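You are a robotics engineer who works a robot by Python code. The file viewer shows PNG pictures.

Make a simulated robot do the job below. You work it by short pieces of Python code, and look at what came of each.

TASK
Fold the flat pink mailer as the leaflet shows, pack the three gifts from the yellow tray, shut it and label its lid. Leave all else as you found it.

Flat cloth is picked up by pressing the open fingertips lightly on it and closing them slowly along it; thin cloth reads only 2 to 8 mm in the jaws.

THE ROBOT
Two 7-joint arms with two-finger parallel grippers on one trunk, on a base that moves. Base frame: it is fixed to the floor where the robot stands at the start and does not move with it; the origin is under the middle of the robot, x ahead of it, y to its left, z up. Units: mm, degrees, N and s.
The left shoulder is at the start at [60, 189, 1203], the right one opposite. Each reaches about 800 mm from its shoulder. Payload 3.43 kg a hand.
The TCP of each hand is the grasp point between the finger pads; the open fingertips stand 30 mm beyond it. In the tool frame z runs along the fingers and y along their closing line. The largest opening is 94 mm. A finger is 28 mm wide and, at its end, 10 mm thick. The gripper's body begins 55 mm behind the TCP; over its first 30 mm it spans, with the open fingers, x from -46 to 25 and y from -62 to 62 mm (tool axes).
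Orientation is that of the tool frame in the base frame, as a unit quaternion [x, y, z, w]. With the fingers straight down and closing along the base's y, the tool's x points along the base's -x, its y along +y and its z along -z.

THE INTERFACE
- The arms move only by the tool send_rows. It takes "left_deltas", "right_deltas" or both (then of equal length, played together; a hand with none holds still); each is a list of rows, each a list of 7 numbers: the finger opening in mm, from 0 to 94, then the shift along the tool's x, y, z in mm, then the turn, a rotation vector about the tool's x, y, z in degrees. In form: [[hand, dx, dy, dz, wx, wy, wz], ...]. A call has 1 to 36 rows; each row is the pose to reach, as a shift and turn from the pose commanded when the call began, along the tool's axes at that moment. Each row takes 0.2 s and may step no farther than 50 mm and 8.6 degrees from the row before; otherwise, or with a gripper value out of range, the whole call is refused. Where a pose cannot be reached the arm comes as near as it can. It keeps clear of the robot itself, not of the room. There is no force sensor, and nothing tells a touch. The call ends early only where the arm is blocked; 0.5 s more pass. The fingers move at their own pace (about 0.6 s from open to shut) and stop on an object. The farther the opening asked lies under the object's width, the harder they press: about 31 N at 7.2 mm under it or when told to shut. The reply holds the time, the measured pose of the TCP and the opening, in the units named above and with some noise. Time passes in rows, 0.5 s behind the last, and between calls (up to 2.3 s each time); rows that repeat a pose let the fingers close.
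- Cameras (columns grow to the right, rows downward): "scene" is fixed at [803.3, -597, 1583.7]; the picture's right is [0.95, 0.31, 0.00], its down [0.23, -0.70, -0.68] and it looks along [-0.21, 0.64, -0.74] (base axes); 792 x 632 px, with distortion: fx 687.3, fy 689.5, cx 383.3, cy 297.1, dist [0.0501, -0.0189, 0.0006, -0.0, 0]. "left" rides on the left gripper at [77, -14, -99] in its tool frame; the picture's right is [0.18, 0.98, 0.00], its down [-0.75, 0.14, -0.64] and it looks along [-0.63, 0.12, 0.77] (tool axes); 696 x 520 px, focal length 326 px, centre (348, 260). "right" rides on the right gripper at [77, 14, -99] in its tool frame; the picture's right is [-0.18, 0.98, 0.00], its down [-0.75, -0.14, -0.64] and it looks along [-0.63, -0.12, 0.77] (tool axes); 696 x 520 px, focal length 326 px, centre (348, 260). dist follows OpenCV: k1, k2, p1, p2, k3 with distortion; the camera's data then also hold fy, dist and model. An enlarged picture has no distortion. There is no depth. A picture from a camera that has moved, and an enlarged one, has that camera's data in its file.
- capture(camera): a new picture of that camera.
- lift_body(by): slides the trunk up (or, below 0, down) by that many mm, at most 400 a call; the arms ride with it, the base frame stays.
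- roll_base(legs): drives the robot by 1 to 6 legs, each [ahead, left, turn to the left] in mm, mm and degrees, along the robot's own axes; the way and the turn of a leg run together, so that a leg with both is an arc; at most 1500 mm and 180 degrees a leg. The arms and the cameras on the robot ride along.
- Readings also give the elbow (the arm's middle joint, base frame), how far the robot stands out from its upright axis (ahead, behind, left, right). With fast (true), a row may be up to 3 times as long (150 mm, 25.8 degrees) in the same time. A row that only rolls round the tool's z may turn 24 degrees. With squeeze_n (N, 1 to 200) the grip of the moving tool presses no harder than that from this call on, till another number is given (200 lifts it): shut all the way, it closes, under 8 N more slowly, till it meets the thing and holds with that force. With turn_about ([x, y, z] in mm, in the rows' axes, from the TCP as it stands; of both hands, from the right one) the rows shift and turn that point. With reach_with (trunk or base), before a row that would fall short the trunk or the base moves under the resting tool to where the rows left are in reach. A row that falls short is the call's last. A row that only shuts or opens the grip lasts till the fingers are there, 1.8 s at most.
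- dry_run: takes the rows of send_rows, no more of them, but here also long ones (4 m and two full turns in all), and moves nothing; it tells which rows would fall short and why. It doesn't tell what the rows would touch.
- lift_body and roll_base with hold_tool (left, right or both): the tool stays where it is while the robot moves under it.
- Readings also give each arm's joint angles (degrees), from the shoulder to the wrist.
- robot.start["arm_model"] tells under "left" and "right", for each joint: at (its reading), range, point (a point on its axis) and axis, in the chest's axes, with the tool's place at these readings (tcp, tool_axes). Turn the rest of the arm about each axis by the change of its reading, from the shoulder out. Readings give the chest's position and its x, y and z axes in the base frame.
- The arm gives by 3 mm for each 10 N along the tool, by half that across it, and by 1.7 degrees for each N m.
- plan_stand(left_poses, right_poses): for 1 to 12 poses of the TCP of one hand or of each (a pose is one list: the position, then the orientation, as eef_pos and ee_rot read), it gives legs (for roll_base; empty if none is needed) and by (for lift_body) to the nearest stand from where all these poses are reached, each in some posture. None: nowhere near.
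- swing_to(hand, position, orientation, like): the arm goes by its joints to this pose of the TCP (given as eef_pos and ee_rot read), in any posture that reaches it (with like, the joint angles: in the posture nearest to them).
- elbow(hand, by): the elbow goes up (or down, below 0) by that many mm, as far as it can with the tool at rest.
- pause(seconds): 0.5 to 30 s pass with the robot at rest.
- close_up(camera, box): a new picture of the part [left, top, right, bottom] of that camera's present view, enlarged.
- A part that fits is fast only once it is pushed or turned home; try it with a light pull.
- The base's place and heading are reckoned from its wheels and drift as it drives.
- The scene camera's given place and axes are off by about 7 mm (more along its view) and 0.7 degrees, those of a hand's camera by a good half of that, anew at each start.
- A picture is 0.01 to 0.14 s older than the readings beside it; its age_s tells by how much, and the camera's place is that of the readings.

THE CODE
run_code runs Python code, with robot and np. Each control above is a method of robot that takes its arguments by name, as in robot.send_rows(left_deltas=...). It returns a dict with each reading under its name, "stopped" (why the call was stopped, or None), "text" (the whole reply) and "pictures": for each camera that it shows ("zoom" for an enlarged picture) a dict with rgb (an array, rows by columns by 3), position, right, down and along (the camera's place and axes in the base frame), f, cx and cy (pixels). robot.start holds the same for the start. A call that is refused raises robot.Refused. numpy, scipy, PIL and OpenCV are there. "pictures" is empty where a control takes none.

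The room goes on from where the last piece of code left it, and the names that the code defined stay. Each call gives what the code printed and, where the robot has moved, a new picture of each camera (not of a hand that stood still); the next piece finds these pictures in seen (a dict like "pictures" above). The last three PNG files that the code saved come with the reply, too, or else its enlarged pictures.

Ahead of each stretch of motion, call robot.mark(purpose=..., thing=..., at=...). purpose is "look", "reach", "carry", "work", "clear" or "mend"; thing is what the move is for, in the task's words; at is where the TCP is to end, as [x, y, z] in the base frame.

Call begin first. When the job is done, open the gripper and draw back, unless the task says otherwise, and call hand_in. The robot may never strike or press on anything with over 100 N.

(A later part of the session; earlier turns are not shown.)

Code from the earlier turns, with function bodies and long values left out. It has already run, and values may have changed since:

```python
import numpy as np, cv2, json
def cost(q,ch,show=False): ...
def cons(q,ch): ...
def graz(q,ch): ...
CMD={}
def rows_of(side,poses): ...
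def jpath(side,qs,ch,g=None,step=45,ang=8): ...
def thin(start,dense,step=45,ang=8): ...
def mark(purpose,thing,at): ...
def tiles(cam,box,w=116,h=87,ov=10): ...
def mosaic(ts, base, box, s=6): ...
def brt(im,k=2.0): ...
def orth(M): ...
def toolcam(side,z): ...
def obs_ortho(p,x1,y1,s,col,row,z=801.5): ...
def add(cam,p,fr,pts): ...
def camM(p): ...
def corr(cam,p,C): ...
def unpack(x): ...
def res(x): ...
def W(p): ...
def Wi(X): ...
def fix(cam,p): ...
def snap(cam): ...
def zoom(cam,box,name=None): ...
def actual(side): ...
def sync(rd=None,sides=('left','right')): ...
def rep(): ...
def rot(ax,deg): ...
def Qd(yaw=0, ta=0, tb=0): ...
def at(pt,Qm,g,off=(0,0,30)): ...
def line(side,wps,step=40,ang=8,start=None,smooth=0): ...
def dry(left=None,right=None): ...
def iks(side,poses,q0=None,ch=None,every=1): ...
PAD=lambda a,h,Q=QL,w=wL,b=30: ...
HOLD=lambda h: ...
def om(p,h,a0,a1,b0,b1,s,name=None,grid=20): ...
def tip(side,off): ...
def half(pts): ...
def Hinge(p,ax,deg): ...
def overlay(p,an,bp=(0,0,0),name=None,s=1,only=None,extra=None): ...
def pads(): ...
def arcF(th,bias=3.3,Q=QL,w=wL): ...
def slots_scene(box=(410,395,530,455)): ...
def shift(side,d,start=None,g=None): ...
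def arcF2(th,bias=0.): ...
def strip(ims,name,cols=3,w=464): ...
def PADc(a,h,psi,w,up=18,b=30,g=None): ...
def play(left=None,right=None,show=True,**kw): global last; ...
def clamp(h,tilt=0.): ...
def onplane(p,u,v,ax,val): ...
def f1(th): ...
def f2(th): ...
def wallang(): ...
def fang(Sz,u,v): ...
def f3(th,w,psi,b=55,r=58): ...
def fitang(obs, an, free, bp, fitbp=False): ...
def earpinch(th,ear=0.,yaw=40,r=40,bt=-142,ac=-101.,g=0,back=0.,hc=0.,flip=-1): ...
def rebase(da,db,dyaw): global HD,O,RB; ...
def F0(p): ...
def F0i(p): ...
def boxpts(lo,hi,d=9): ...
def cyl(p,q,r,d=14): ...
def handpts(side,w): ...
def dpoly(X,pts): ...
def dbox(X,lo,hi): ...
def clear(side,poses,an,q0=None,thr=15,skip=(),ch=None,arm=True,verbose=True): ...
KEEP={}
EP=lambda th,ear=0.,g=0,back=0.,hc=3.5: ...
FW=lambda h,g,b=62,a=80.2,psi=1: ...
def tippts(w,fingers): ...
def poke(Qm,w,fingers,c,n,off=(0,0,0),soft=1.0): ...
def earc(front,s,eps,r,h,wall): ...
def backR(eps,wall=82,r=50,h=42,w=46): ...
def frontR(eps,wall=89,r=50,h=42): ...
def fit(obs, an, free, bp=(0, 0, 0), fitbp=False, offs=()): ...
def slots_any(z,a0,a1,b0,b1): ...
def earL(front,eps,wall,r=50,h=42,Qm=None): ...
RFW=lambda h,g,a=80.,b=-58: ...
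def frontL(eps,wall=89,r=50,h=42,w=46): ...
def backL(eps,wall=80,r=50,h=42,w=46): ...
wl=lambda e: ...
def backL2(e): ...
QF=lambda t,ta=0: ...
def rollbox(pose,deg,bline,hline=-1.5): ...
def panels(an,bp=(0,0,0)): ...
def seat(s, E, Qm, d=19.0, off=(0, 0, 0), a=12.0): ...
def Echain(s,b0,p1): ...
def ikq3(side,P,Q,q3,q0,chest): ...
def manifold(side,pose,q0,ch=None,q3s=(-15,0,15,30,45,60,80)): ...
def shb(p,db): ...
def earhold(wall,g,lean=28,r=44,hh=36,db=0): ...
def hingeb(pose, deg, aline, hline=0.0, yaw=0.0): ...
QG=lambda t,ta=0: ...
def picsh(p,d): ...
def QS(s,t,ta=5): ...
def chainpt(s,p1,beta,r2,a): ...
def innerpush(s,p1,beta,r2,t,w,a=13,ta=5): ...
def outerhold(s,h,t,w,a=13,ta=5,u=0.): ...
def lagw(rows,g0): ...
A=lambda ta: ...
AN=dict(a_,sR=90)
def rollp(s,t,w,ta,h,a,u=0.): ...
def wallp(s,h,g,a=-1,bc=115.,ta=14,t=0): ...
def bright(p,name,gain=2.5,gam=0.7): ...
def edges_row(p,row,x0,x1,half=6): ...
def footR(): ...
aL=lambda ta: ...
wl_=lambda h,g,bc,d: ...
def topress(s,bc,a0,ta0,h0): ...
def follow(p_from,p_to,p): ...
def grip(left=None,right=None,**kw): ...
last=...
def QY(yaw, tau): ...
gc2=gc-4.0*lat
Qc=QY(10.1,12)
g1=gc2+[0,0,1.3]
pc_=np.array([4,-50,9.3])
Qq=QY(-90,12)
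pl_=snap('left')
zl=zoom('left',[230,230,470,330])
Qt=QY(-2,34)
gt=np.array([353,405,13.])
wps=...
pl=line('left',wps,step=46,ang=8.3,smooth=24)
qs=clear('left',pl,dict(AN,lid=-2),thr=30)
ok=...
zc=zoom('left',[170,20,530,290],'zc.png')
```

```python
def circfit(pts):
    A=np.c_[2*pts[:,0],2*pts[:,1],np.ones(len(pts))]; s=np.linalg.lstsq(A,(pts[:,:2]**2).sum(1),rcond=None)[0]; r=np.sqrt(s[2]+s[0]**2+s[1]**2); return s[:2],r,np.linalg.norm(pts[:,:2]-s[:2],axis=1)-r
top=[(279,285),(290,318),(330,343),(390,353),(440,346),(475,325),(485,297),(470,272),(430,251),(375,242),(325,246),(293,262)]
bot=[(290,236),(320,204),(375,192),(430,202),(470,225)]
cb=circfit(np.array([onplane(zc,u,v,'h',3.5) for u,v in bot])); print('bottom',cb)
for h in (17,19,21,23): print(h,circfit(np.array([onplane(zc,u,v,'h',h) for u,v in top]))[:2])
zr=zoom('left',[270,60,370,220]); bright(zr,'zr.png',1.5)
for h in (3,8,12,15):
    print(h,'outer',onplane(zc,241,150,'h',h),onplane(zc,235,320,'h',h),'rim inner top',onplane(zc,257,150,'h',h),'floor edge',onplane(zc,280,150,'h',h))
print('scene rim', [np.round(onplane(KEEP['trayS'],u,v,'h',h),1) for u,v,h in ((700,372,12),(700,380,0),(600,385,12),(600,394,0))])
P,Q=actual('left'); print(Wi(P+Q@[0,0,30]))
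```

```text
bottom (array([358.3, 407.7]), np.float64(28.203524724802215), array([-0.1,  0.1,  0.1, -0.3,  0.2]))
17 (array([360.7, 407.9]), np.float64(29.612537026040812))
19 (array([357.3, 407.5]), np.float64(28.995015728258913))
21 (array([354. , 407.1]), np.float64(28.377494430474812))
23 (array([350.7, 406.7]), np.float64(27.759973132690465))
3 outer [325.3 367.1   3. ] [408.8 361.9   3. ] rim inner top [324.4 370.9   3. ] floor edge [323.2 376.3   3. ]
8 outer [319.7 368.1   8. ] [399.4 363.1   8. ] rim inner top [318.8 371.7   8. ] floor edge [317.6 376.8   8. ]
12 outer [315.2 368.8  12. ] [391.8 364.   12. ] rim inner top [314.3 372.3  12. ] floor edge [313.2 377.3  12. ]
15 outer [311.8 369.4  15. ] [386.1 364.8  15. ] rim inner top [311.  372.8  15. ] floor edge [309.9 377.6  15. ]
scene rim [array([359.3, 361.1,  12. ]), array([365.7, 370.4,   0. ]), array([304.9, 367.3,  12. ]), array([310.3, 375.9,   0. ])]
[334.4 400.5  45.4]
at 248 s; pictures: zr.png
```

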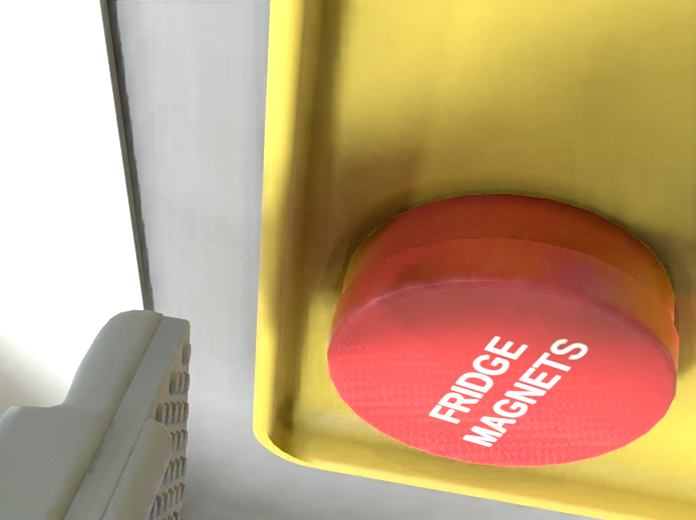

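```python
Qt=QY(-3,36)
p=at([360,416.5,30.5],Qt,76); dry([p,at([362,416,14],Qt,60)])
mark('reach','fridge magnets tin',at([362,416,14],Qt,60)[0])
ok=play(line('left',[p],step=25),None)
zc=zoom('left',[200,60,520,300],'zc.png'); P,Q=actual('left'); print(Wi(P+Q@[0,0,30]),Wi(P+Q@[13.7,-38,30]))
```

```text
2 rows: every row is in reach
left tcp [343.3 415.9  52.2] err [ 0.9 -1.5 -2.6] roterr [-0.4  0.2  0. ] w 76.1 q [13.7, 93.8, -5.5, 40.0, 26.8, 18.4, -36.3]
right tcp [  14.7 -228.6  121.3] err [-0.2 -1.6 -0.9] roterr [ 0.  0. -0.] w 24.0 q [23.1, 41.2, 21.0, 95.1, -0.4, 22.8, -6.0]
t 248.9 chest [-389.2  139.   399.8]
[360.8 414.9  27.9] [347.8 377.4  20.1]
at 249 s; pictures: scene, left, zc.png
```

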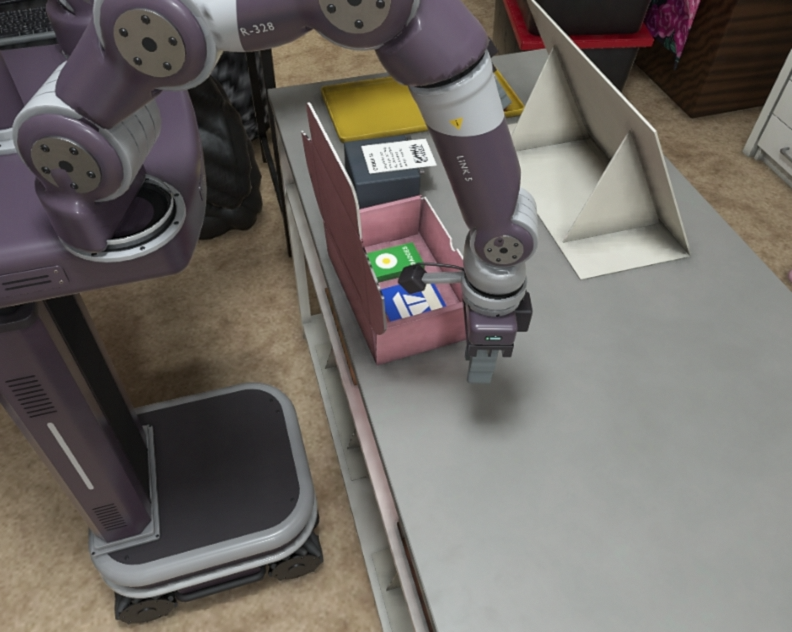

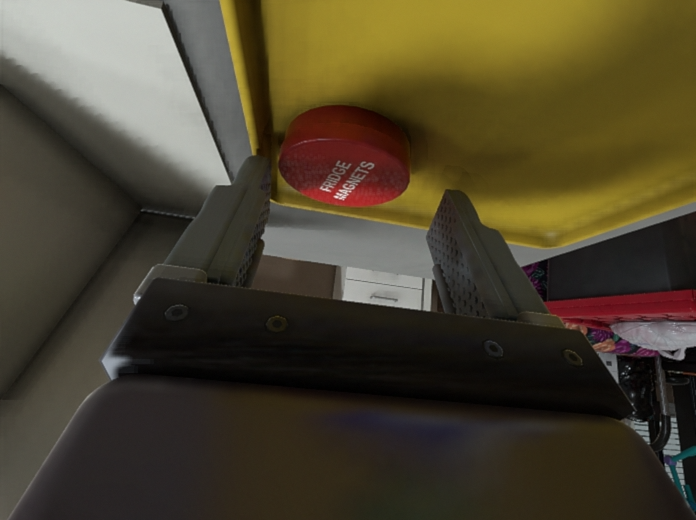

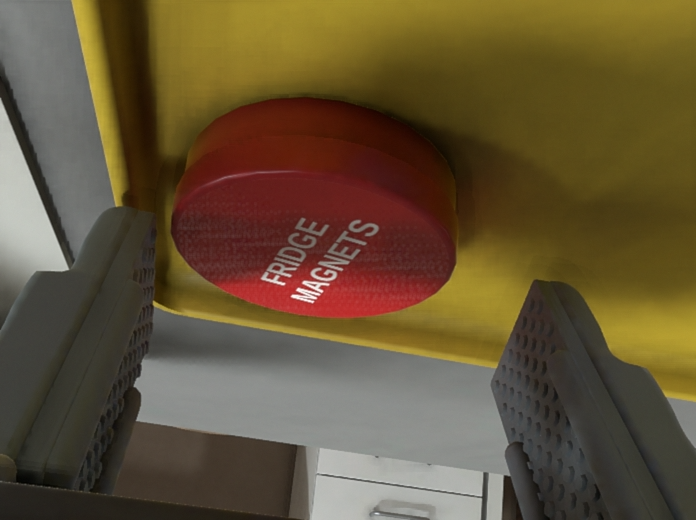

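```python
top=[(171,230),(190,268),(240,300),(300,316),(360,317),(420,301),(455,262),(445,222),(395,188),(320,172),(240,172),(190,190)]
bot=[(188,152),(230,112),(305,97),(380,111),(440,152)]
print('bottom',circfit(np.array([onplane(zc,u,v,'h',3.5) for u,v in bot]))[:2])
for h in (17,19,21): print(h,circfit(np.array([onplane(zc,u,v,'h',h) for u,v in top]))[:2])
print(onplane(zc,155,212,'h',20.1),onplane(zc,535,280,'h',20.1))
print([np.round(onplane(zc,u,v,'h',h),1) for u,v,h in ((100,140,10),(118,140,10),(153,140,3.5))])
```

```text
bottom (array([358.5, 408.4]), np.float64(28.595709033786626))
17 (array([361.5, 408.3]), np.float64(30.430181013196183))
19 (array([357.8, 408.2]), np.float64(29.60697429934066))
21 (array([354.2, 408.1]), np.float64(28.78376758548582))
[347.6 377.3  20.1] [351.4 453.3  20.1]
[array([342.6, 366. ,  10. ]), array([341.7, 369.5,  10. ]), array([349.3, 373.8,   3.5])]
at 249 s; pictures: none, as the robot has not moved
```

```python
ok=play([at([365.5,416.3,23],Qt,76),at([365.5,416.3,23],Qt,63),at([366,416.5,17.5],Qt,63),at([366,416.5,17.5],Qt,0)],None,squeeze_n=22)
zc=zoom('left',[200,60,520,300],'zc.png'); P,Q=actual('left'); print(Wi(P+Q@[0,0,30]),Wi(P+Q@[13.7,-29,30]))
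```

```text
left tcp [349.8 417.7  48.4] err [1.5 0.3 6.6] roterr [-0.6 -0.6 -0.1] w 55.9 q [13.8, 99.2, -9.2, 33.7, 23.2, 22.2, -32.3]
right tcp [  12.8 -229.8  121.3] err [-2.  -2.8 -0.8] roterr [0.  0.1 0.1] w 24.0 q [23.0, 40.7, 20.7, 95.2, -0.5, 23.6, -5.8]
t 250.5 chest [-391.9  138.4  393.5]
[367.7 416.5  24.3] [355.1 388.1  16.4]
at 250 s; pictures: scene, left, zc.png
```

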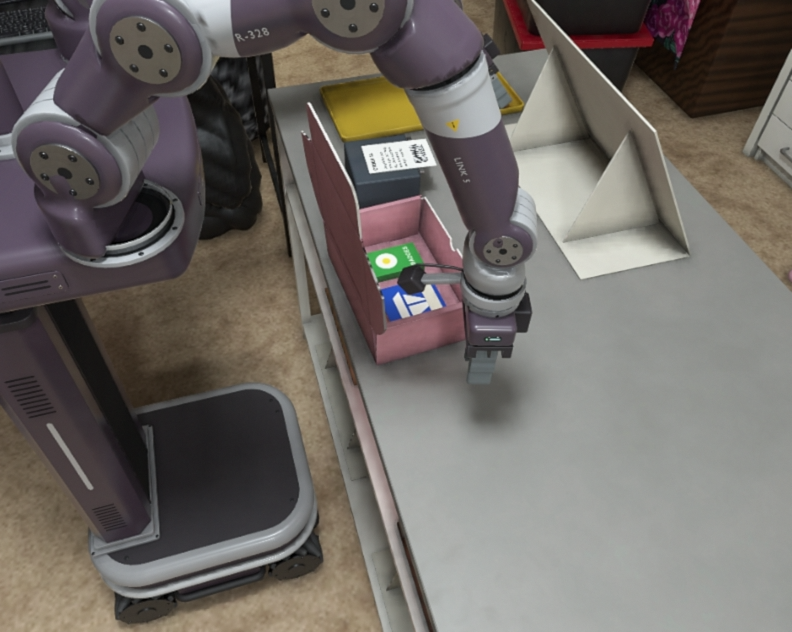

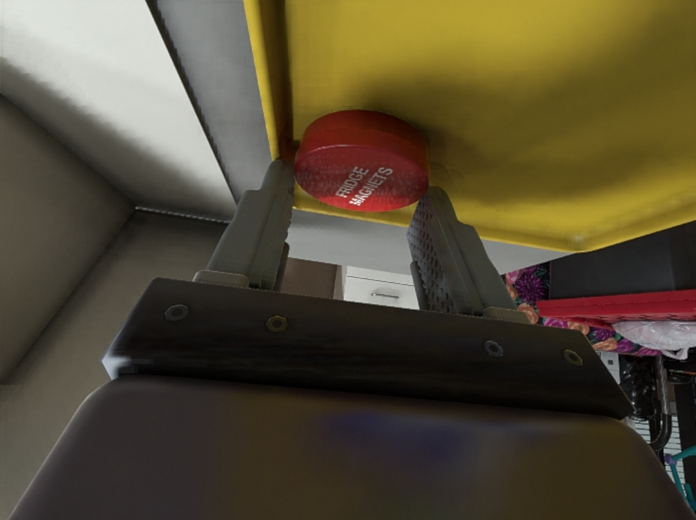

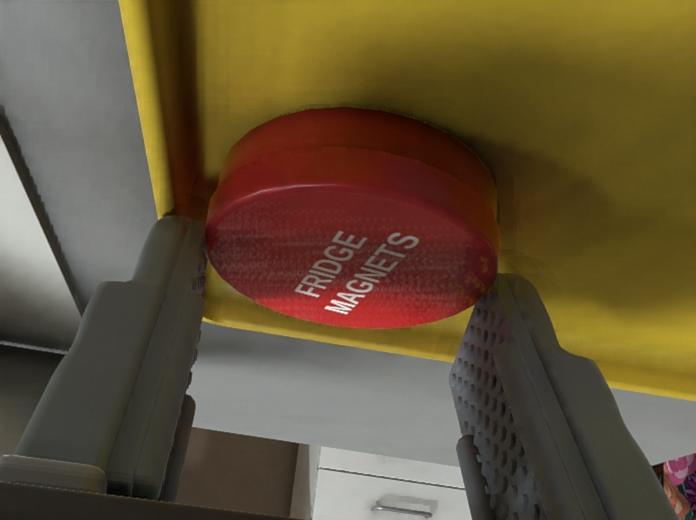

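```python
mark('mend','fridge magnets tin',CMD['left'][0])
p=at([365,417,18.5],Qt,65)
ok=play([p,p,p],None)
zc=zoom('left',[200,60,520,300],'zc.png'); P,Q=actual('left'); print(Wi(P+Q@[0,0,30]),Wi(P+Q@[13.7,-32,30]))
```

```text
left tcp [351.1 417.1  47.7] err [ 3.7 -0.8  5. ] roterr [-0.7 -0.9 -0.1] w 64.7 q [14.0, 98.4, -8.7, 34.7, 24.6, 21.5, -33.7]
right tcp [  13.2 -229.9  121.2] err [-1.6 -2.9 -0.9] roterr [0.  0.2 0. ] w 24.0 q [23.0, 40.6, 20.7, 95.3, -0.5, 23.6, -5.9]
t 251.1 chest [-390.4  138.   392.6]
[369.1 415.9  23.8] [356.4 384.4  15.9]
at 251 s; pictures: scene, left, zc.png
```

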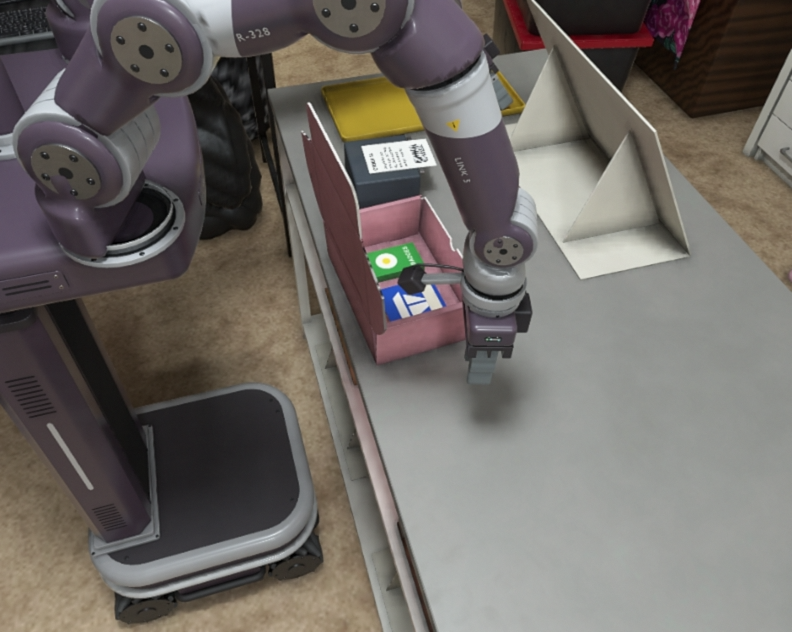

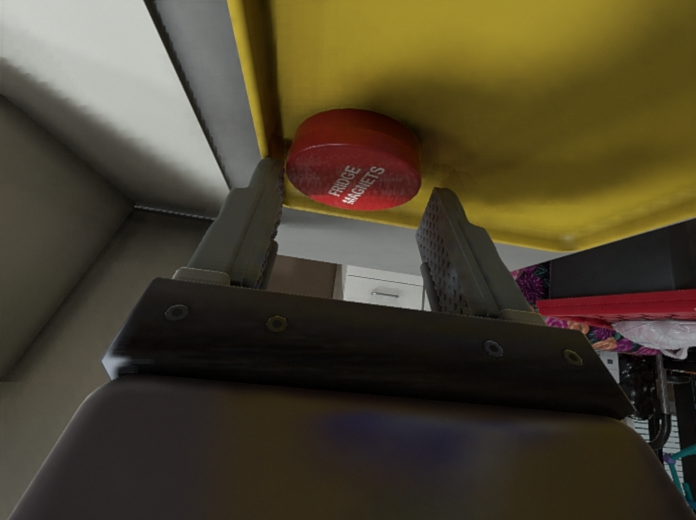

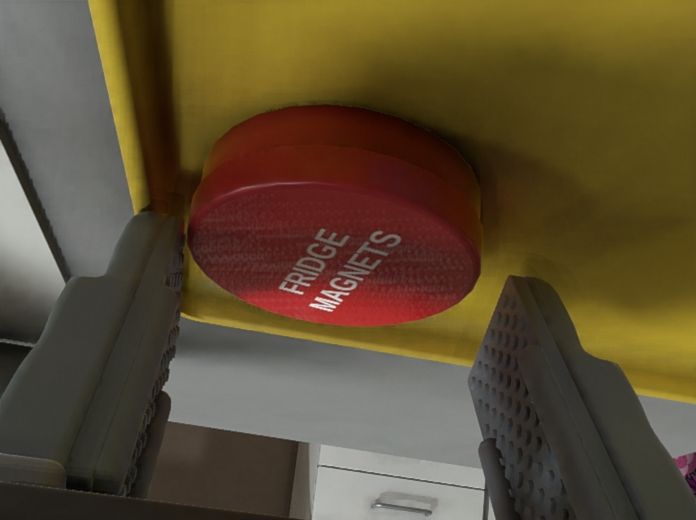

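```python
rows=[at([365,417,25.2],Qt,65),at([365,419.5,25.2],Qt,65),at([365,422,25.0],Qt,65),at([365,424.5,24.2],Qt,65),at([365,426.5,22.5],Qt,65),at([365,428,20.5],Qt,65)]
mark('mend','fridge magnets tin',rows[-1][0])
ok=play(rows,None)
zc=zoom('left',[200,60,520,300],'zc.png'); P,Q=actual('left'); print(Wi(P+Q@[0,0,30]),Wi(P+Q@[13.7,-32,30]))
```

```text
left tcp [349.3 428.1  47.5] err [ 1.9 -0.8  2.7] roterr [-0.7 -0.5  0. ] w 65.2 q [15.0, 98.9, -8.8, 33.8, 24.8, 22.6, -34.7]
right tcp [  13.  -230.1  121.2] err [-1.8 -3.1 -0.9] roterr [0.  0.2 0. ] w 24.0 q [23.0, 40.5, 20.7, 95.4, -0.4, 23.5, -5.9]
t 252.8 chest [-390.1  137.7  392.8]
[367.1 426.9  23.4] [354.5 395.4  15.6]
at 253 s; pictures: scene, left, zc.png
```

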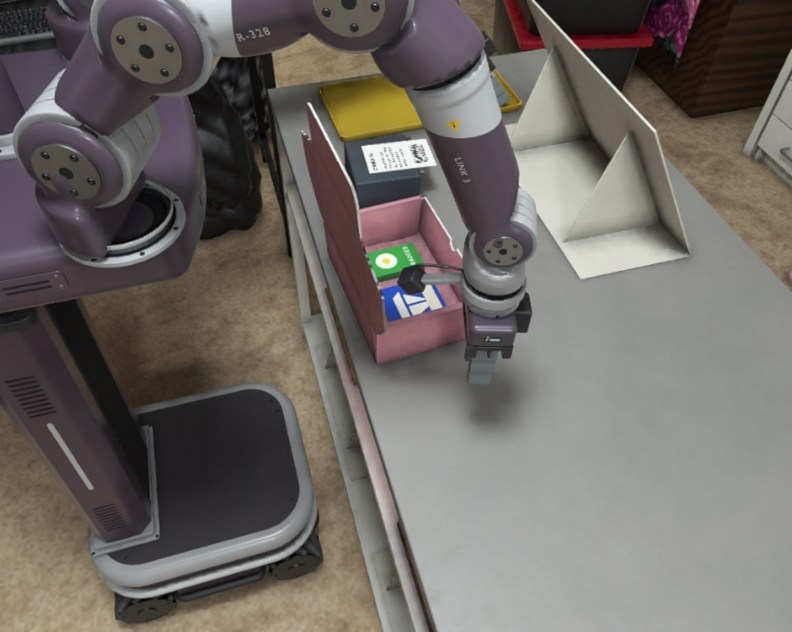

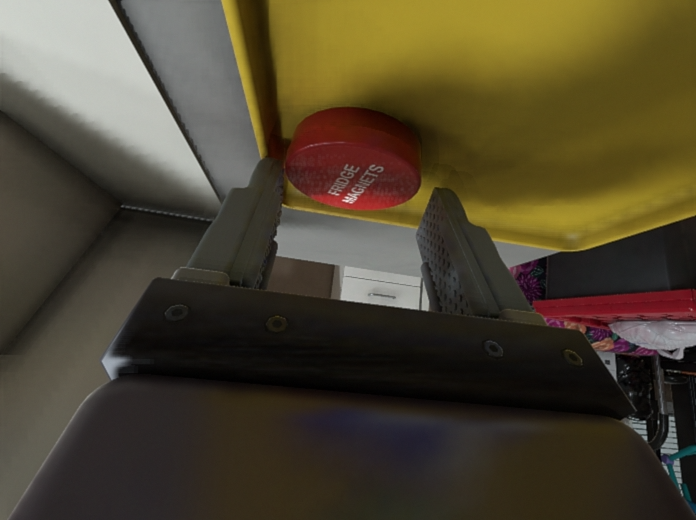

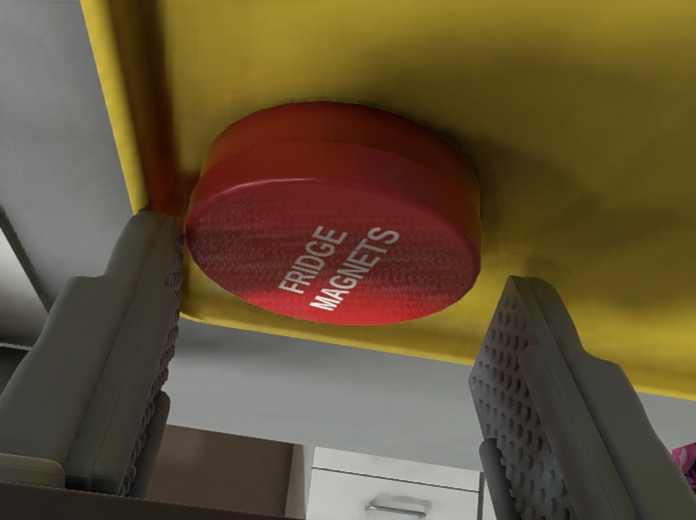

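```python
top=[(186,238),(204,276),(255,307),(320,323),(385,324),(445,307),(480,268),(468,230),(420,196),(340,180),(255,179),(205,197)]
c_now,r_,_=circfit(np.array([onplane(zc,u,v,'h',18.7) for u,v in top])); print(c_now,r_, 'was 358.3 408.2')
print('rim now',[np.round(onplane(zc,u,v,'h',16),1) for u,v in ((82,0),(131,205),(105,0),(150,205))])
print('far rim',[np.round(onplane(zc,u,v,'h',16),1) for u,v in ((200,321),(460,361),(200,312),(460,350))])
zs=zoom('scene',[310,55,530,160],'zs.png')
print([np.round(onplane(zs,u,v,'h',14),1) for u,v in ((32,102),(95,305))],[np.round(onplane(KEEP['trayS'],u,v,'h',14),1) for u,v in ((3,268),(80,465),(775,345))])
```

```text
[358.3 423.8] 29.254722942964893 was 358.3 408.2
rim now [array([305.5, 386.7,  16. ]), array([352.2, 385.1,  16. ]), array([304.8, 389.6,  16. ]), array([351.1, 388.8,  16. ])]
far rim [array([404.9, 394.4,  16. ]), array([405.7, 463.9,  16. ]), array([398.8, 394.8,  16. ]), array([398.2, 461.7,  16. ])]
[array([ 83.8, 730.3,  14. ]), array([ 54.7, 502.5,  14. ])] [array([ 43. , 573.7,  14. ]), array([ 28.5, 385.8,  14. ]), array([406.4, 368.2,  14. ])]
at 253 s; pictures: zs.png
```

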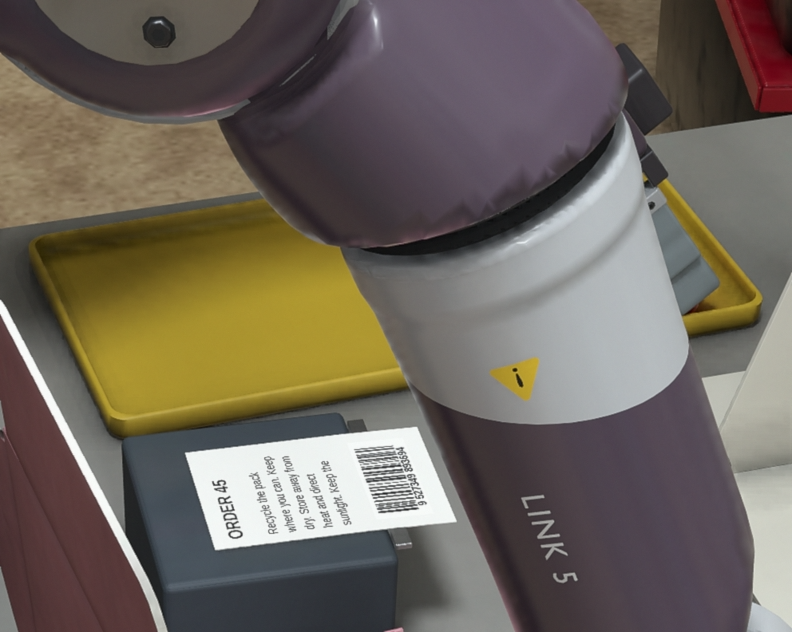

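```python
rows=[at([365,b,23],Qt,65) for b in (425,419,414,412.3,412.3)]+[at([363,412.3,33],Qt,65),at([345,418,33],Qt,70),at([333,423,31],Qt,70)]
mark('mend','yellow tray, back to its place',rows[4][0])
ok=play(rows,None)
zc=zoom('left',[200,60,520,300],'zc.png'); P,Q=actual('left'); print(Wi(P+Q@[0,0,30]),Wi(P+Q@[13.7,-35,30]))
```

```text
left tcp [317.7 427.4  54.3] err [ 2.3  3.4 -1. ] roterr [ 0.  -0.   0.1] w 70.5 q [15.3, 86.5, -5.8, 57.1, 51.2, 11.1, -62.9]
right tcp [  14.9 -228.9  119.4] err [ 0.  -1.9 -2.7] roterr [0.1 0.1 0. ] w 24.0 q [23.0, 41.1, 20.9, 95.1, -0.4, 23.0, -6.0]
t 254.8 chest [-389.   139.7  398.5]
[335.3 426.5  30. ] [322.4 392.1  22. ]
at 255 s; pictures: scene, left, zc.png
```

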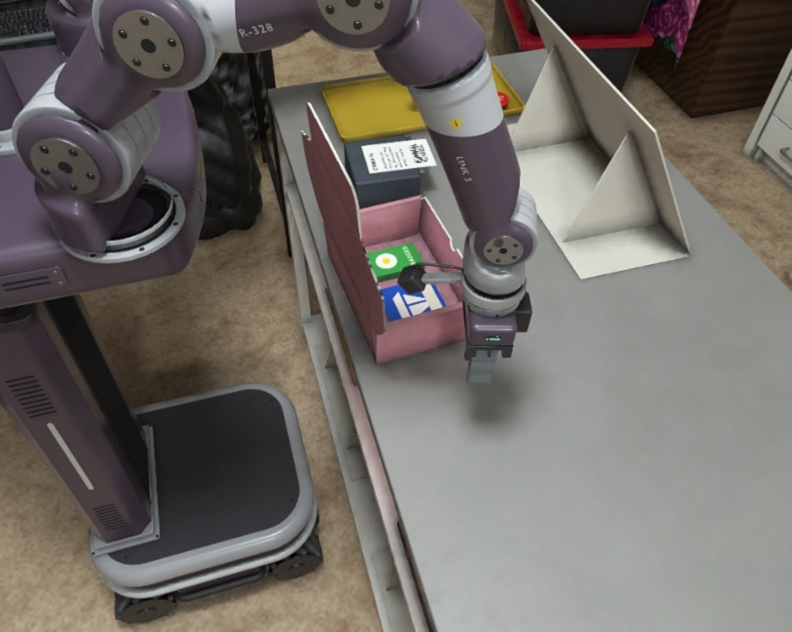

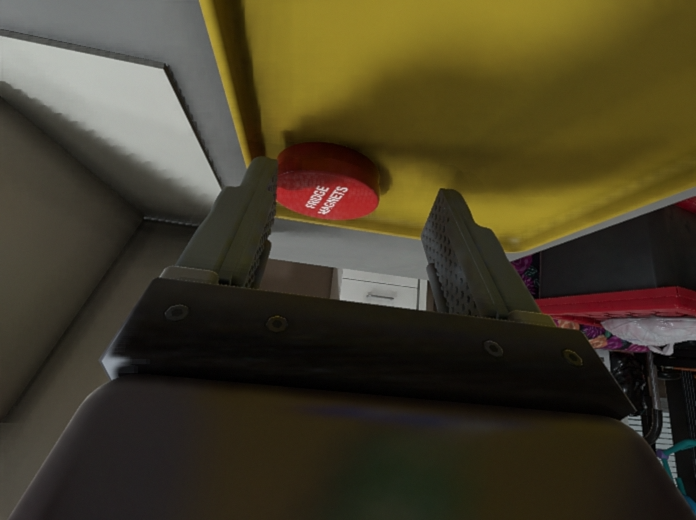

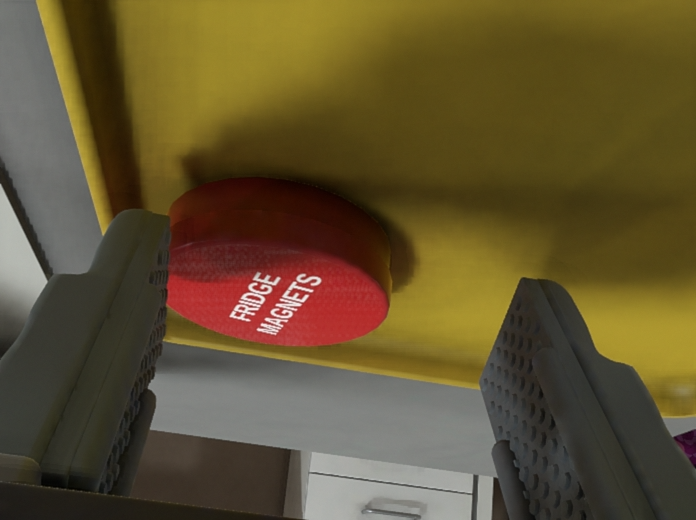

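```python
top=[(180,316),(225,337),(290,346),(350,340),(388,308),(375,281),(330,257),(265,244),(200,243)]
c_,r_,_=circfit(np.array([onplane(zc,u,v,'h',18.7) for u,v in top])); print(c_,r_)
print('bottom',circfit(np.array([onplane(zc,u,v,'h',3.5) for u,v in ((172,208),(205,184),(260,177),(320,187),(370,213))]))[:2])
print('rim',[np.round(onplane(zc,u,v,'h',16),1) for u,v in ((38,0),(101,228),(60,0),(112,215))], 'floor',onplane(zc,140,190,'h',3.5))
print('pad corner',onplane(zc,170,215,'h',22.0))
```

```text
[362.4 411.5] 29.23646640935666
bottom (array([360.8, 412.4]), np.float64(27.900553083671795))
rim [array([281.9, 377.3,  16. ]), array([342.4, 373.7,  16. ]), array([281.3, 380.4,  16. ]), array([336.1, 377.2,  16. ])] floor [345.5 379.6   3.5]
pad corner [322.3 391.8  22. ]
at 255 s; pictures: none, as the robot has not moved
```

```python
rows=[at([337.5,422.3,24],Qt,70),at([338.5,422.3,20],Qt,70),at([338.5,428,19.5],Qt,70),at([338.5,434,19.5],Qt,70),at([338.5,439,19.5],Qt,70)]
mark('work','fridge magnets tin, away from the rim',rows[-1][0])
ok=play(rows,None)
zc=zoom('left',[200,60,520,300],'zc.png'); P,Q=actual('left'); print(Wi(P+Q@[0,0,30]),Wi(P+Q@[13.7,-35,30]))
```

```text
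left tcp [321.4 440.5  43.6] err [ 0.5  0.5 -0.2] roterr [0.1 0.1 0. ] w 70.5 q [16.6, 91.9, -8.5, 51.5, 42.9, 13.9, -55.4]
right tcp [  14.8 -229.1  119.9] err [-0.1 -2.1 -2.2] roterr [0.1 0.1 0. ] w 24.0 q [23.0, 41.0, 20.9, 95.1, -0.4, 23.0, -6.0]
t 256.1 chest [-389.2  139.6  398.4]
[339.  439.6  19.3] [326.1 405.2  11.2]
at 256 s; pictures: scene, left, zc.png
```

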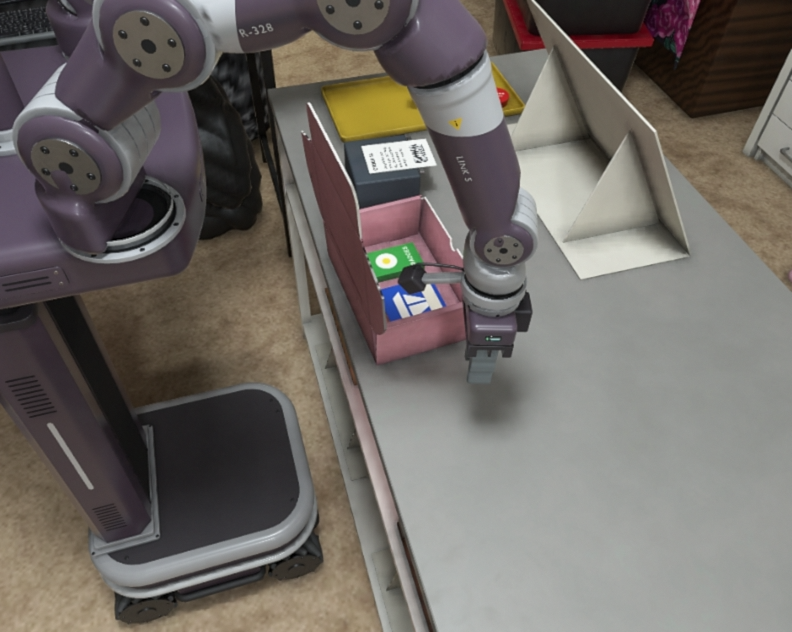

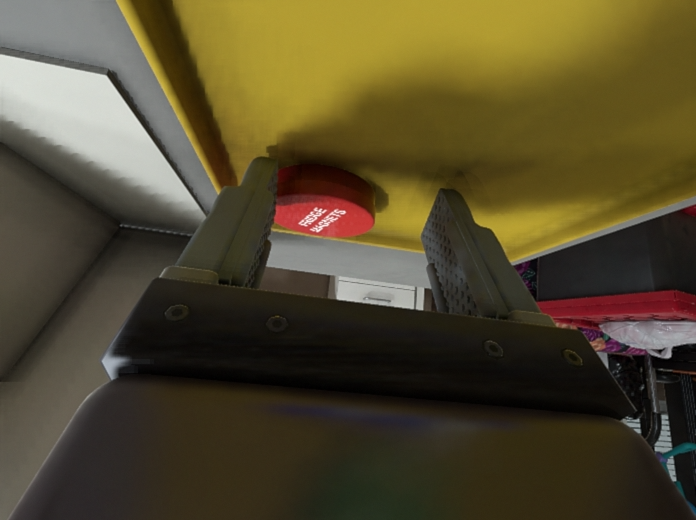

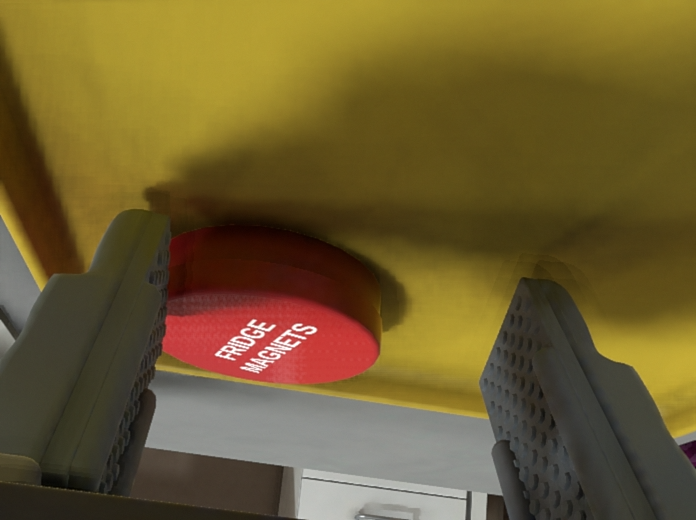

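```python
top=[(175,358),(215,373),(280,384),(340,380),(378,354),(365,328),(320,306),(260,293),(190,290)]
c_,r_,_=circfit(np.array([onplane(zc,u,v,'h',18.7) for u,v in top])); print(c_,r_)
print('bottom',circfit(np.array([onplane(zc,u,v,'h',3.5) for u,v in ((175,237),(215,226),(270,228),(330,244),(375,277))]))[:2])
print('rim',[np.round(onplane(zc,u,v,'h',16),1) for u,v in ((0,212),(38,282),(0,180),(48,277))])
print('far',[np.round(onplane(zc,u,v,'h',16),1) for u,v in ((380,404),(480,417),(380,396))])
print('pad corner',onplane(zc,170,215,'h',11.2))
```

```text
[367.6 423.5] 29.467729154272927
bottom (array([366.8, 423.7]), np.float64(28.210002151344177))
rim [array([325.4, 374.4,  16. ]), array([354.7, 373. ,  16. ]), array([314.4, 378.1,  16. ]), array([351.2, 376.1,  16. ])]
far [array([411.8, 461.5,  16. ]), array([411.8, 493.5,  16. ]), array([403.9, 460. ,  16. ])]
pad corner [326.  404.9  11.2]
at 256 s; pictures: none, as the robot has not moved
```

```python
Qt2=QY(-3,37)
rows=[at([337,430,19],Qt,68),at([338,423,18.5],Qt,68),at([352,423,18],Qt2,68),at([366,423,17.5],Qt2,68),at([372,423,17.5],Qt2,68)]
dry(rows)
mark('reach','fridge magnets tin',rows[-1][0])
ok=play(rows,None)
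zc=zoom('left',[200,60,520,300],'zc.png'); P,Q=actual('left'); print(Wi(P+Q@[0,0,30]),Wi(P+Q@[13.7,-34,30]))
```

```text
5 rows: every row is in reach
left tcp [353.9 425.   41.1] err [-0.1  1.  -0.4] roterr [-0.2  0.2  0.1] w 68.1 q [14.5, 106.4, -14.7, 28.2, 20.5, 25.5, -29.8]
right tcp [  15.7 -228.7  122.3] err [ 0.8 -1.7  0.2] roterr [ 0.1  0.1 -0.2] w 24.0 q [23.1, 40.5, 20.8, 95.5, -0.4, 23.3, -6.0]
t 257.6 chest [-388.5  138.4  393.9]
[371.9 424.   17.1] [359.2 390.6   9. ]
at 258 s; pictures: scene, left, zc.png
```

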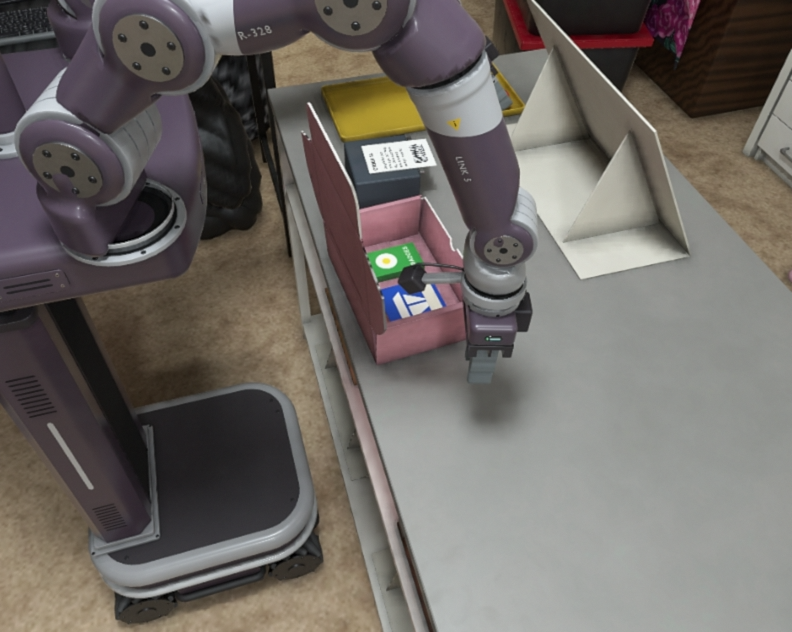

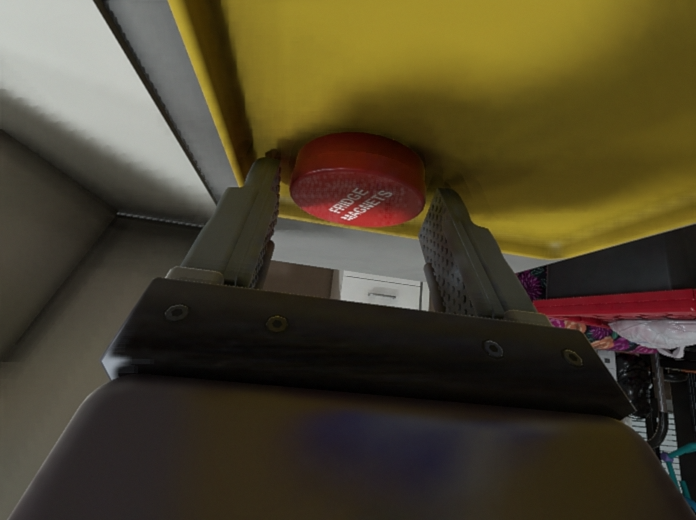

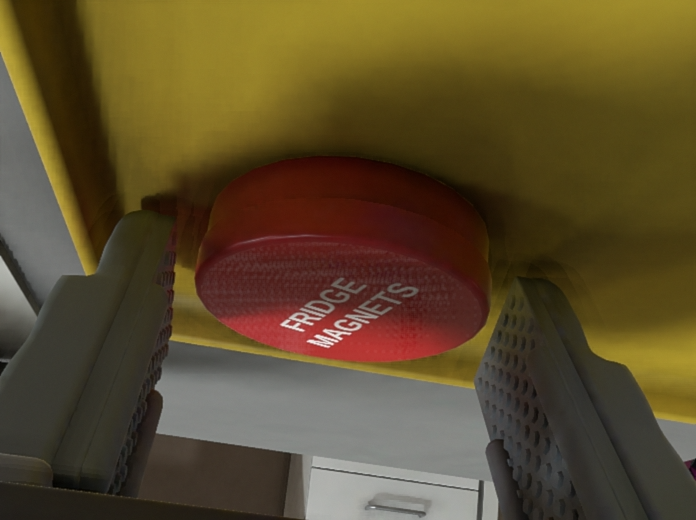

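```python
gt=np.array([375,423,15.])
ok=play([at(gt,Qt2,68),at(gt,Qt2,68)],None)
if ok: ok=grip(left=0,squeeze_n=22)
P,Q=actual('left'); tc=Wi(P+Q@[0,0,30]); print(tc)
Qz=QY(-90,37); pt_=np.array([4,-60,15+11+0.5])
wps=[at(gt+[-6,0,30],Qt2,0),at([290,420,100],QY(-8,37),0),at([160,300,150],QY(-38,37),0),at([45,70,152],QY(-78,37),0),at([8,-42,135],Qz,0),at(pt_+[0,0,60],Qz,0),at(pt_+[0,0,14],Qz,0)]
pl=line('left',wps,step=44,ang=8.2,smooth=24)+[at(pt_+[0,0,4],Qz,0),at(pt_,Qz,0)]
qs=clear('left',[(p[0],p[1],58.) for p in pl],dict(AN,lid=-2),thr=30)
for p,q in zip(pl,qs): print(Wi(p[0]+p[1]@[0,0,30]),q)
dry(pl)
```

```text
left tcp [355.  424.   37.4] err [-1.9  0.1 -1.6] roterr [-0.2  0.   0.2] w 68.1 q [14.4, 110.0, -15.3, 21.3, 17.8, 29.1, -26.7]
right tcp [  15.5 -228.7  121.8] err [ 0.7 -1.7 -0.3] roterr [ 0.1  0.2 -0.2] w 24.0 q [23.0, 43.0, 15.4, 99.0, -0.4, 22.8, -6.0]
t 260.3 chest [-388.5  138.5  392.8]
left tcp [355.1 424.3  38.4] err [-1.9  0.3 -0.6] roterr [-0.1 -0.3  0.1] w 56.6 q [14.3, 111.5, -16.6, 21.3, 18.0, 28.4, -27.1]
right tcp [  15.5 -228.8  121.8] err [ 0.7 -1.9 -0.3] roterr [ 0.1  0.2 -0.2] w 24.0 q [23.0, 43.6, 15.6, 98.7, -0.4, 22.3, -5.9]
t 261.1 chest [-389.9  138.6  395.5]
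[373.2 423.3  14.5]
  IK 0 [ 15.1 120.1 -23.    5.   13.5  44.7 -22.3] 11.9
  IK 1 [ 16.6 117.7 -23.    5.   15.9  52.  -26.5] 41.9
  IK 2 [ 17.2 117.4 -23.    5.   18.5  52.  -30.7] 78.9
left 20 rows; near: {('body', 'stand'): (19.0, 0), ('body', 'stand2'): (22.3, 0), ('fing', 'stand'): (25.8, 2), ('body', 'lid'): (22.3, 19), ('body', 'f'): (14.8, 19), ('body', 'b'): (22.4, 19), ('cam', 'feL'): (18.2, 19), ('cam', 'beL'): (13.0, 19), ('cam', 'sL'): (10.9, 19), ('cam', 'iL'): (6.8, 19), ('fing', 'table'): (19.1, 19), ('fing', 'base'): (16.6, 19), ('fing', 'f'): (29.6, 19)} ('q end', array([ -33.2,   80.7,  -20.3,  107.1,  110. ,   31. , -160. ]), 'max dq', array([ 5.8, 45. ,  0.6, 97.2, 87. , 34.4, 99.4]))
[357.2 422.6  51.9] [ 15.1 120.1 -23.    5.   13.5  44.7 -22.3]
[323.5 421.3  76.7] [ 16.6 117.7 -23.    5.   15.9  52.  -26.5]
[288.8 415.1  99.1] [ 17.2 117.4 -23.    5.   18.5  52.  -30.7]
[257.1 389.  112.8] [  16.8   72.4  -23.   102.2  105.4   17.6 -130. ]
[226.2 360.3 124.8] [  16.    67.9  -23.   110.9  108.7   21.5 -139.5]
[195.1 331.8 136.7] [  15.    63.5  -22.6  118.2  108.8   24.9 -145.8]
[164.7 301.9 147.5] [  13.3   59.7  -22.2  124.4  107.7   27.5 -150.4]
[142.6 264.1 150.3] [   9.8   58.   -21.8  127.9  107.7   29.1 -154.1]
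[123.3 224.7 150.6] [   5.4   57.2  -21.5  130.   107.6   30.2 -156.6]
[103.8 185.6 151. ] [   0.6   56.6  -21.3  131.3  106.9   31.  -158.1]
[ 84.2 146.6 151.3] [  -4.5   56.4  -21.2  131.7  105.6   31.4 -158.4]
[ 64.5 107.8 151.7] [  -9.9   56.4  -21.2  131.2  103.5   31.6 -157.6]
[ 45.6  69.  151. ] [ -15.4   57.   -21.2  129.5  100.4   31.7 -155.4]
[ 31.6  29.2 145.8] [ -21.2   58.7  -21.4  126.8  100.1   31.1 -153.2]
[ 18.4 -10.7 139.8] [ -26.7   61.   -21.6  122.7   98.    30.5 -149.5]
[  7.3 -45.5 121.7] [ -31.2   65.2  -21.6  117.6   97.6   30.  -147.7]
[  4.4 -58.4  82.3] [ -32.9   71.8  -21.1  113.3  104.    30.  -153.3]
[  4.  -60.   40.5] [ -33.2   78.4  -20.5  108.8  108.8   30.7 -158.6]
[  4.  -60.   30.5] [ -33.2   80.   -20.4  107.6  109.7   30.9 -159.6]
[  4.  -60.   26.5] [ -33.2   80.7  -20.3  107.1  110.    31.  -160. ]
20 rows: every row is in reach
at 261 s; pictures: scene, left
```

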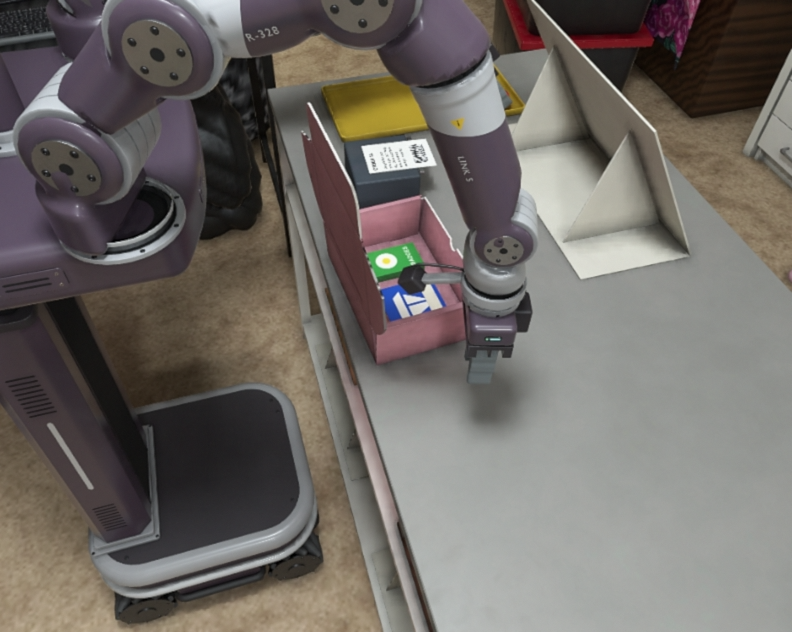

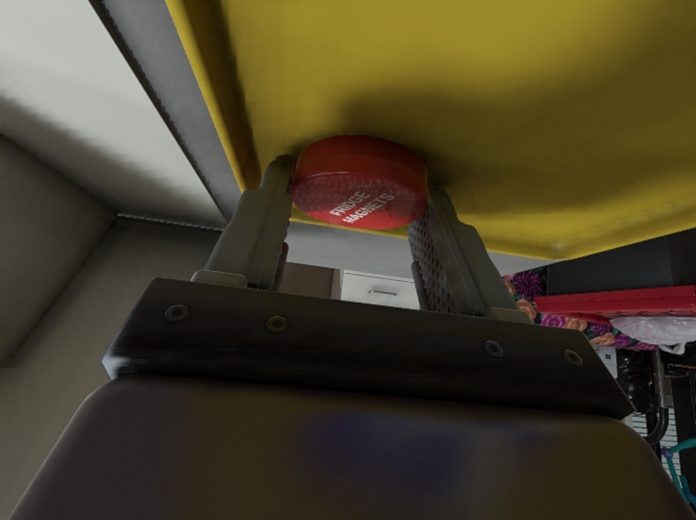

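```python
pt_=np.array([4,-64,26.5])
p0=line('left',[at(gt+[-8,0,24],Qt2,0),at([335,422,66],QY(-4,37),0)],step=24,smooth=9)
wps=[at([280,412,105],QY(-10,37),0),at([160,300,150],QY(-38,37),0),at([45,70,152],QY(-78,37),0),at([8,-46,135],Qz,0),at(pt_+[0,0,60],Qz,0),at(pt_+[0,0,14],Qz,0)]
pl=p0+line('left',wps,start=p0[-1],step=44,ang=8.2,smooth=24)+[at(pt_+[0,0,4],Qz,0),at(pt_,Qz,0)]
dry(pl)
mark('carry','fridge magnets tin',pl[-1][0])
ok=play(pl,None)
pl_=snap('left'); overlay(picsh(pl_,[0,0,2.0]),AN,name='l.png')
```

```text
21 rows: every row is in reach
left tcp [  5.7 -44.2  49.4] err [ 1.7  1.7 -1. ] roterr [-0.1 -0.1  0.1] w 56.6 q [-33.6, 63.5, 15.4, 86.5, 107.5, 30.2, -156.8]
right tcp [  14.9 -229.7  121.7] err [-0.  -2.7 -0.4] roterr [ 0.1  0.1 -0.2] w 24.0 q [23.0, 41.5, 20.7, 95.1, -0.5, 22.8, -5.8]
t 266.1 chest [-390.   137.3  399.5]
at 266 s; pictures: scene, left, l.png
```

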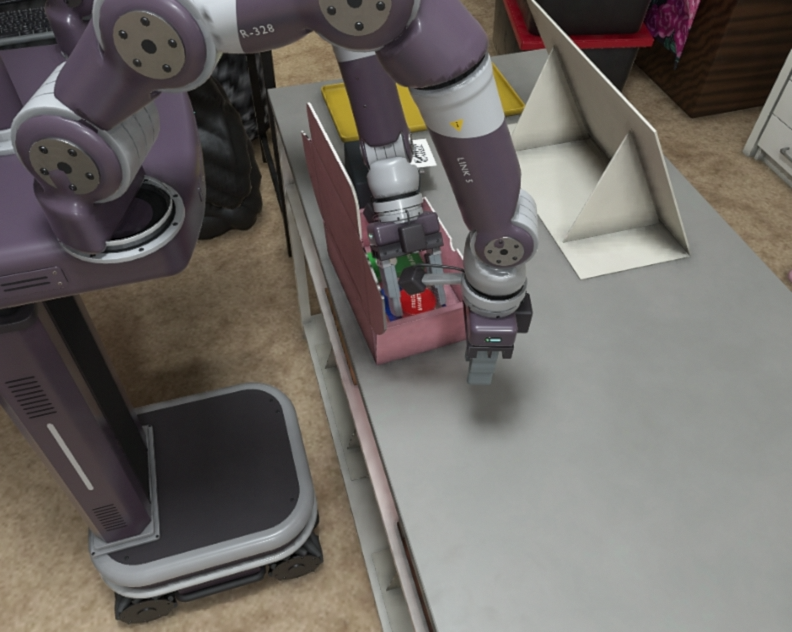

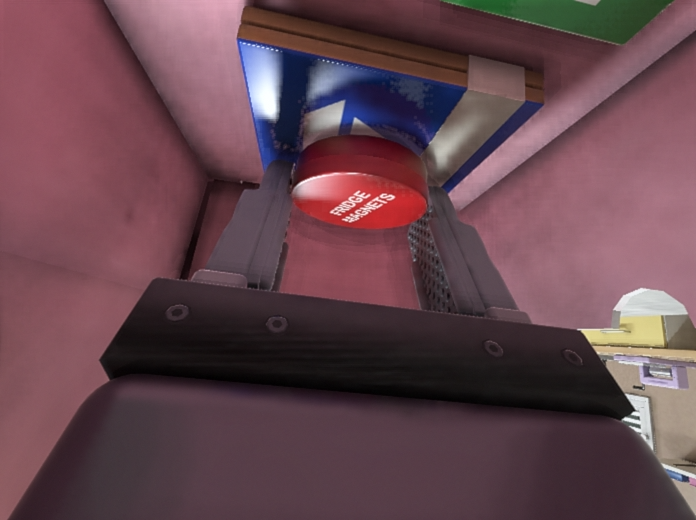

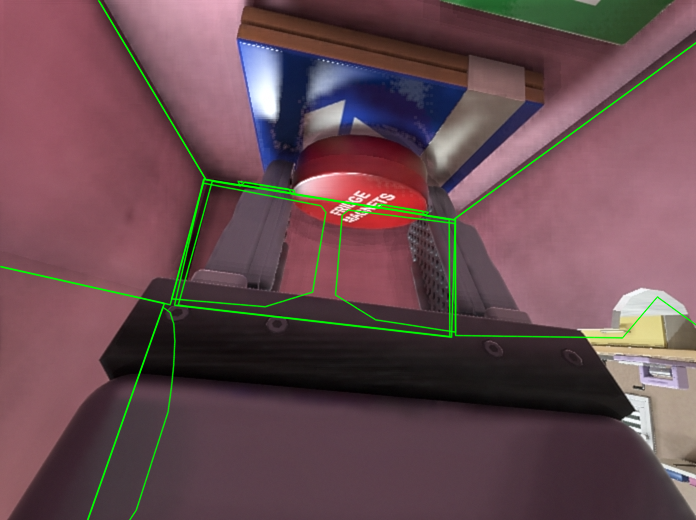

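```python
mark('clear','fridge magnets tin',CMD['left'][0]+np.array([0,0,215.]))
ok=grip(left=70)
if ok and last['left_width']>66:
    print(last['trunk travel left (down, up)'])
    last=robot.lift_body(by=215); print(last['stopped']); sync(last,('left','right')); rep()
ps=snap('scene'); overlay(ps,AN,name='s.png',s=1); zs=zoom('scene',[280,90,520,380],'zs.png')
pl_=snap('left'); overlay(picsh(pl_,[0,0,2.0]),AN,name='l.png')
```

```text
left tcp [  6.1 -44.7  51.1] err [2.1 1.3 0.7] roterr [ 0.  -0.   0.1] w 70.9 q [-33.5, 63.5, 15.3, 86.5, 107.2, 30.2, -156.5]
right tcp [  14.9 -229.7  121.7] err [-0.  -2.7 -0.4] roterr [ 0.1  0.1 -0.2] w 24.0 q [23.0, 41.5, 20.7, 95.1, -0.5, 22.8, -5.8]
t 266.7 chest [-390.   137.5  399.5]
[-772.0, 218.0]
None
left tcp [  6.  -45.6 264.9] err [0. 0. 0.] roterr [0. 0. 0.] w 70.9 q [-33.6, 63.6, 14.5, 87.2, 107.5, 30.2, -156.7]
right tcp [  15.4 -231.1  336.5] err [0. 0. 0.] roterr [0. 0. 0.] w 24.0 q [23.0, 41.5, 20.3, 95.5, -0.5, 22.9, -5.8]
t 269.9 chest [-389.3  137.5  611.6]
at 270 s; pictures: scene, right, left, s.png, zs.png, l.png
```

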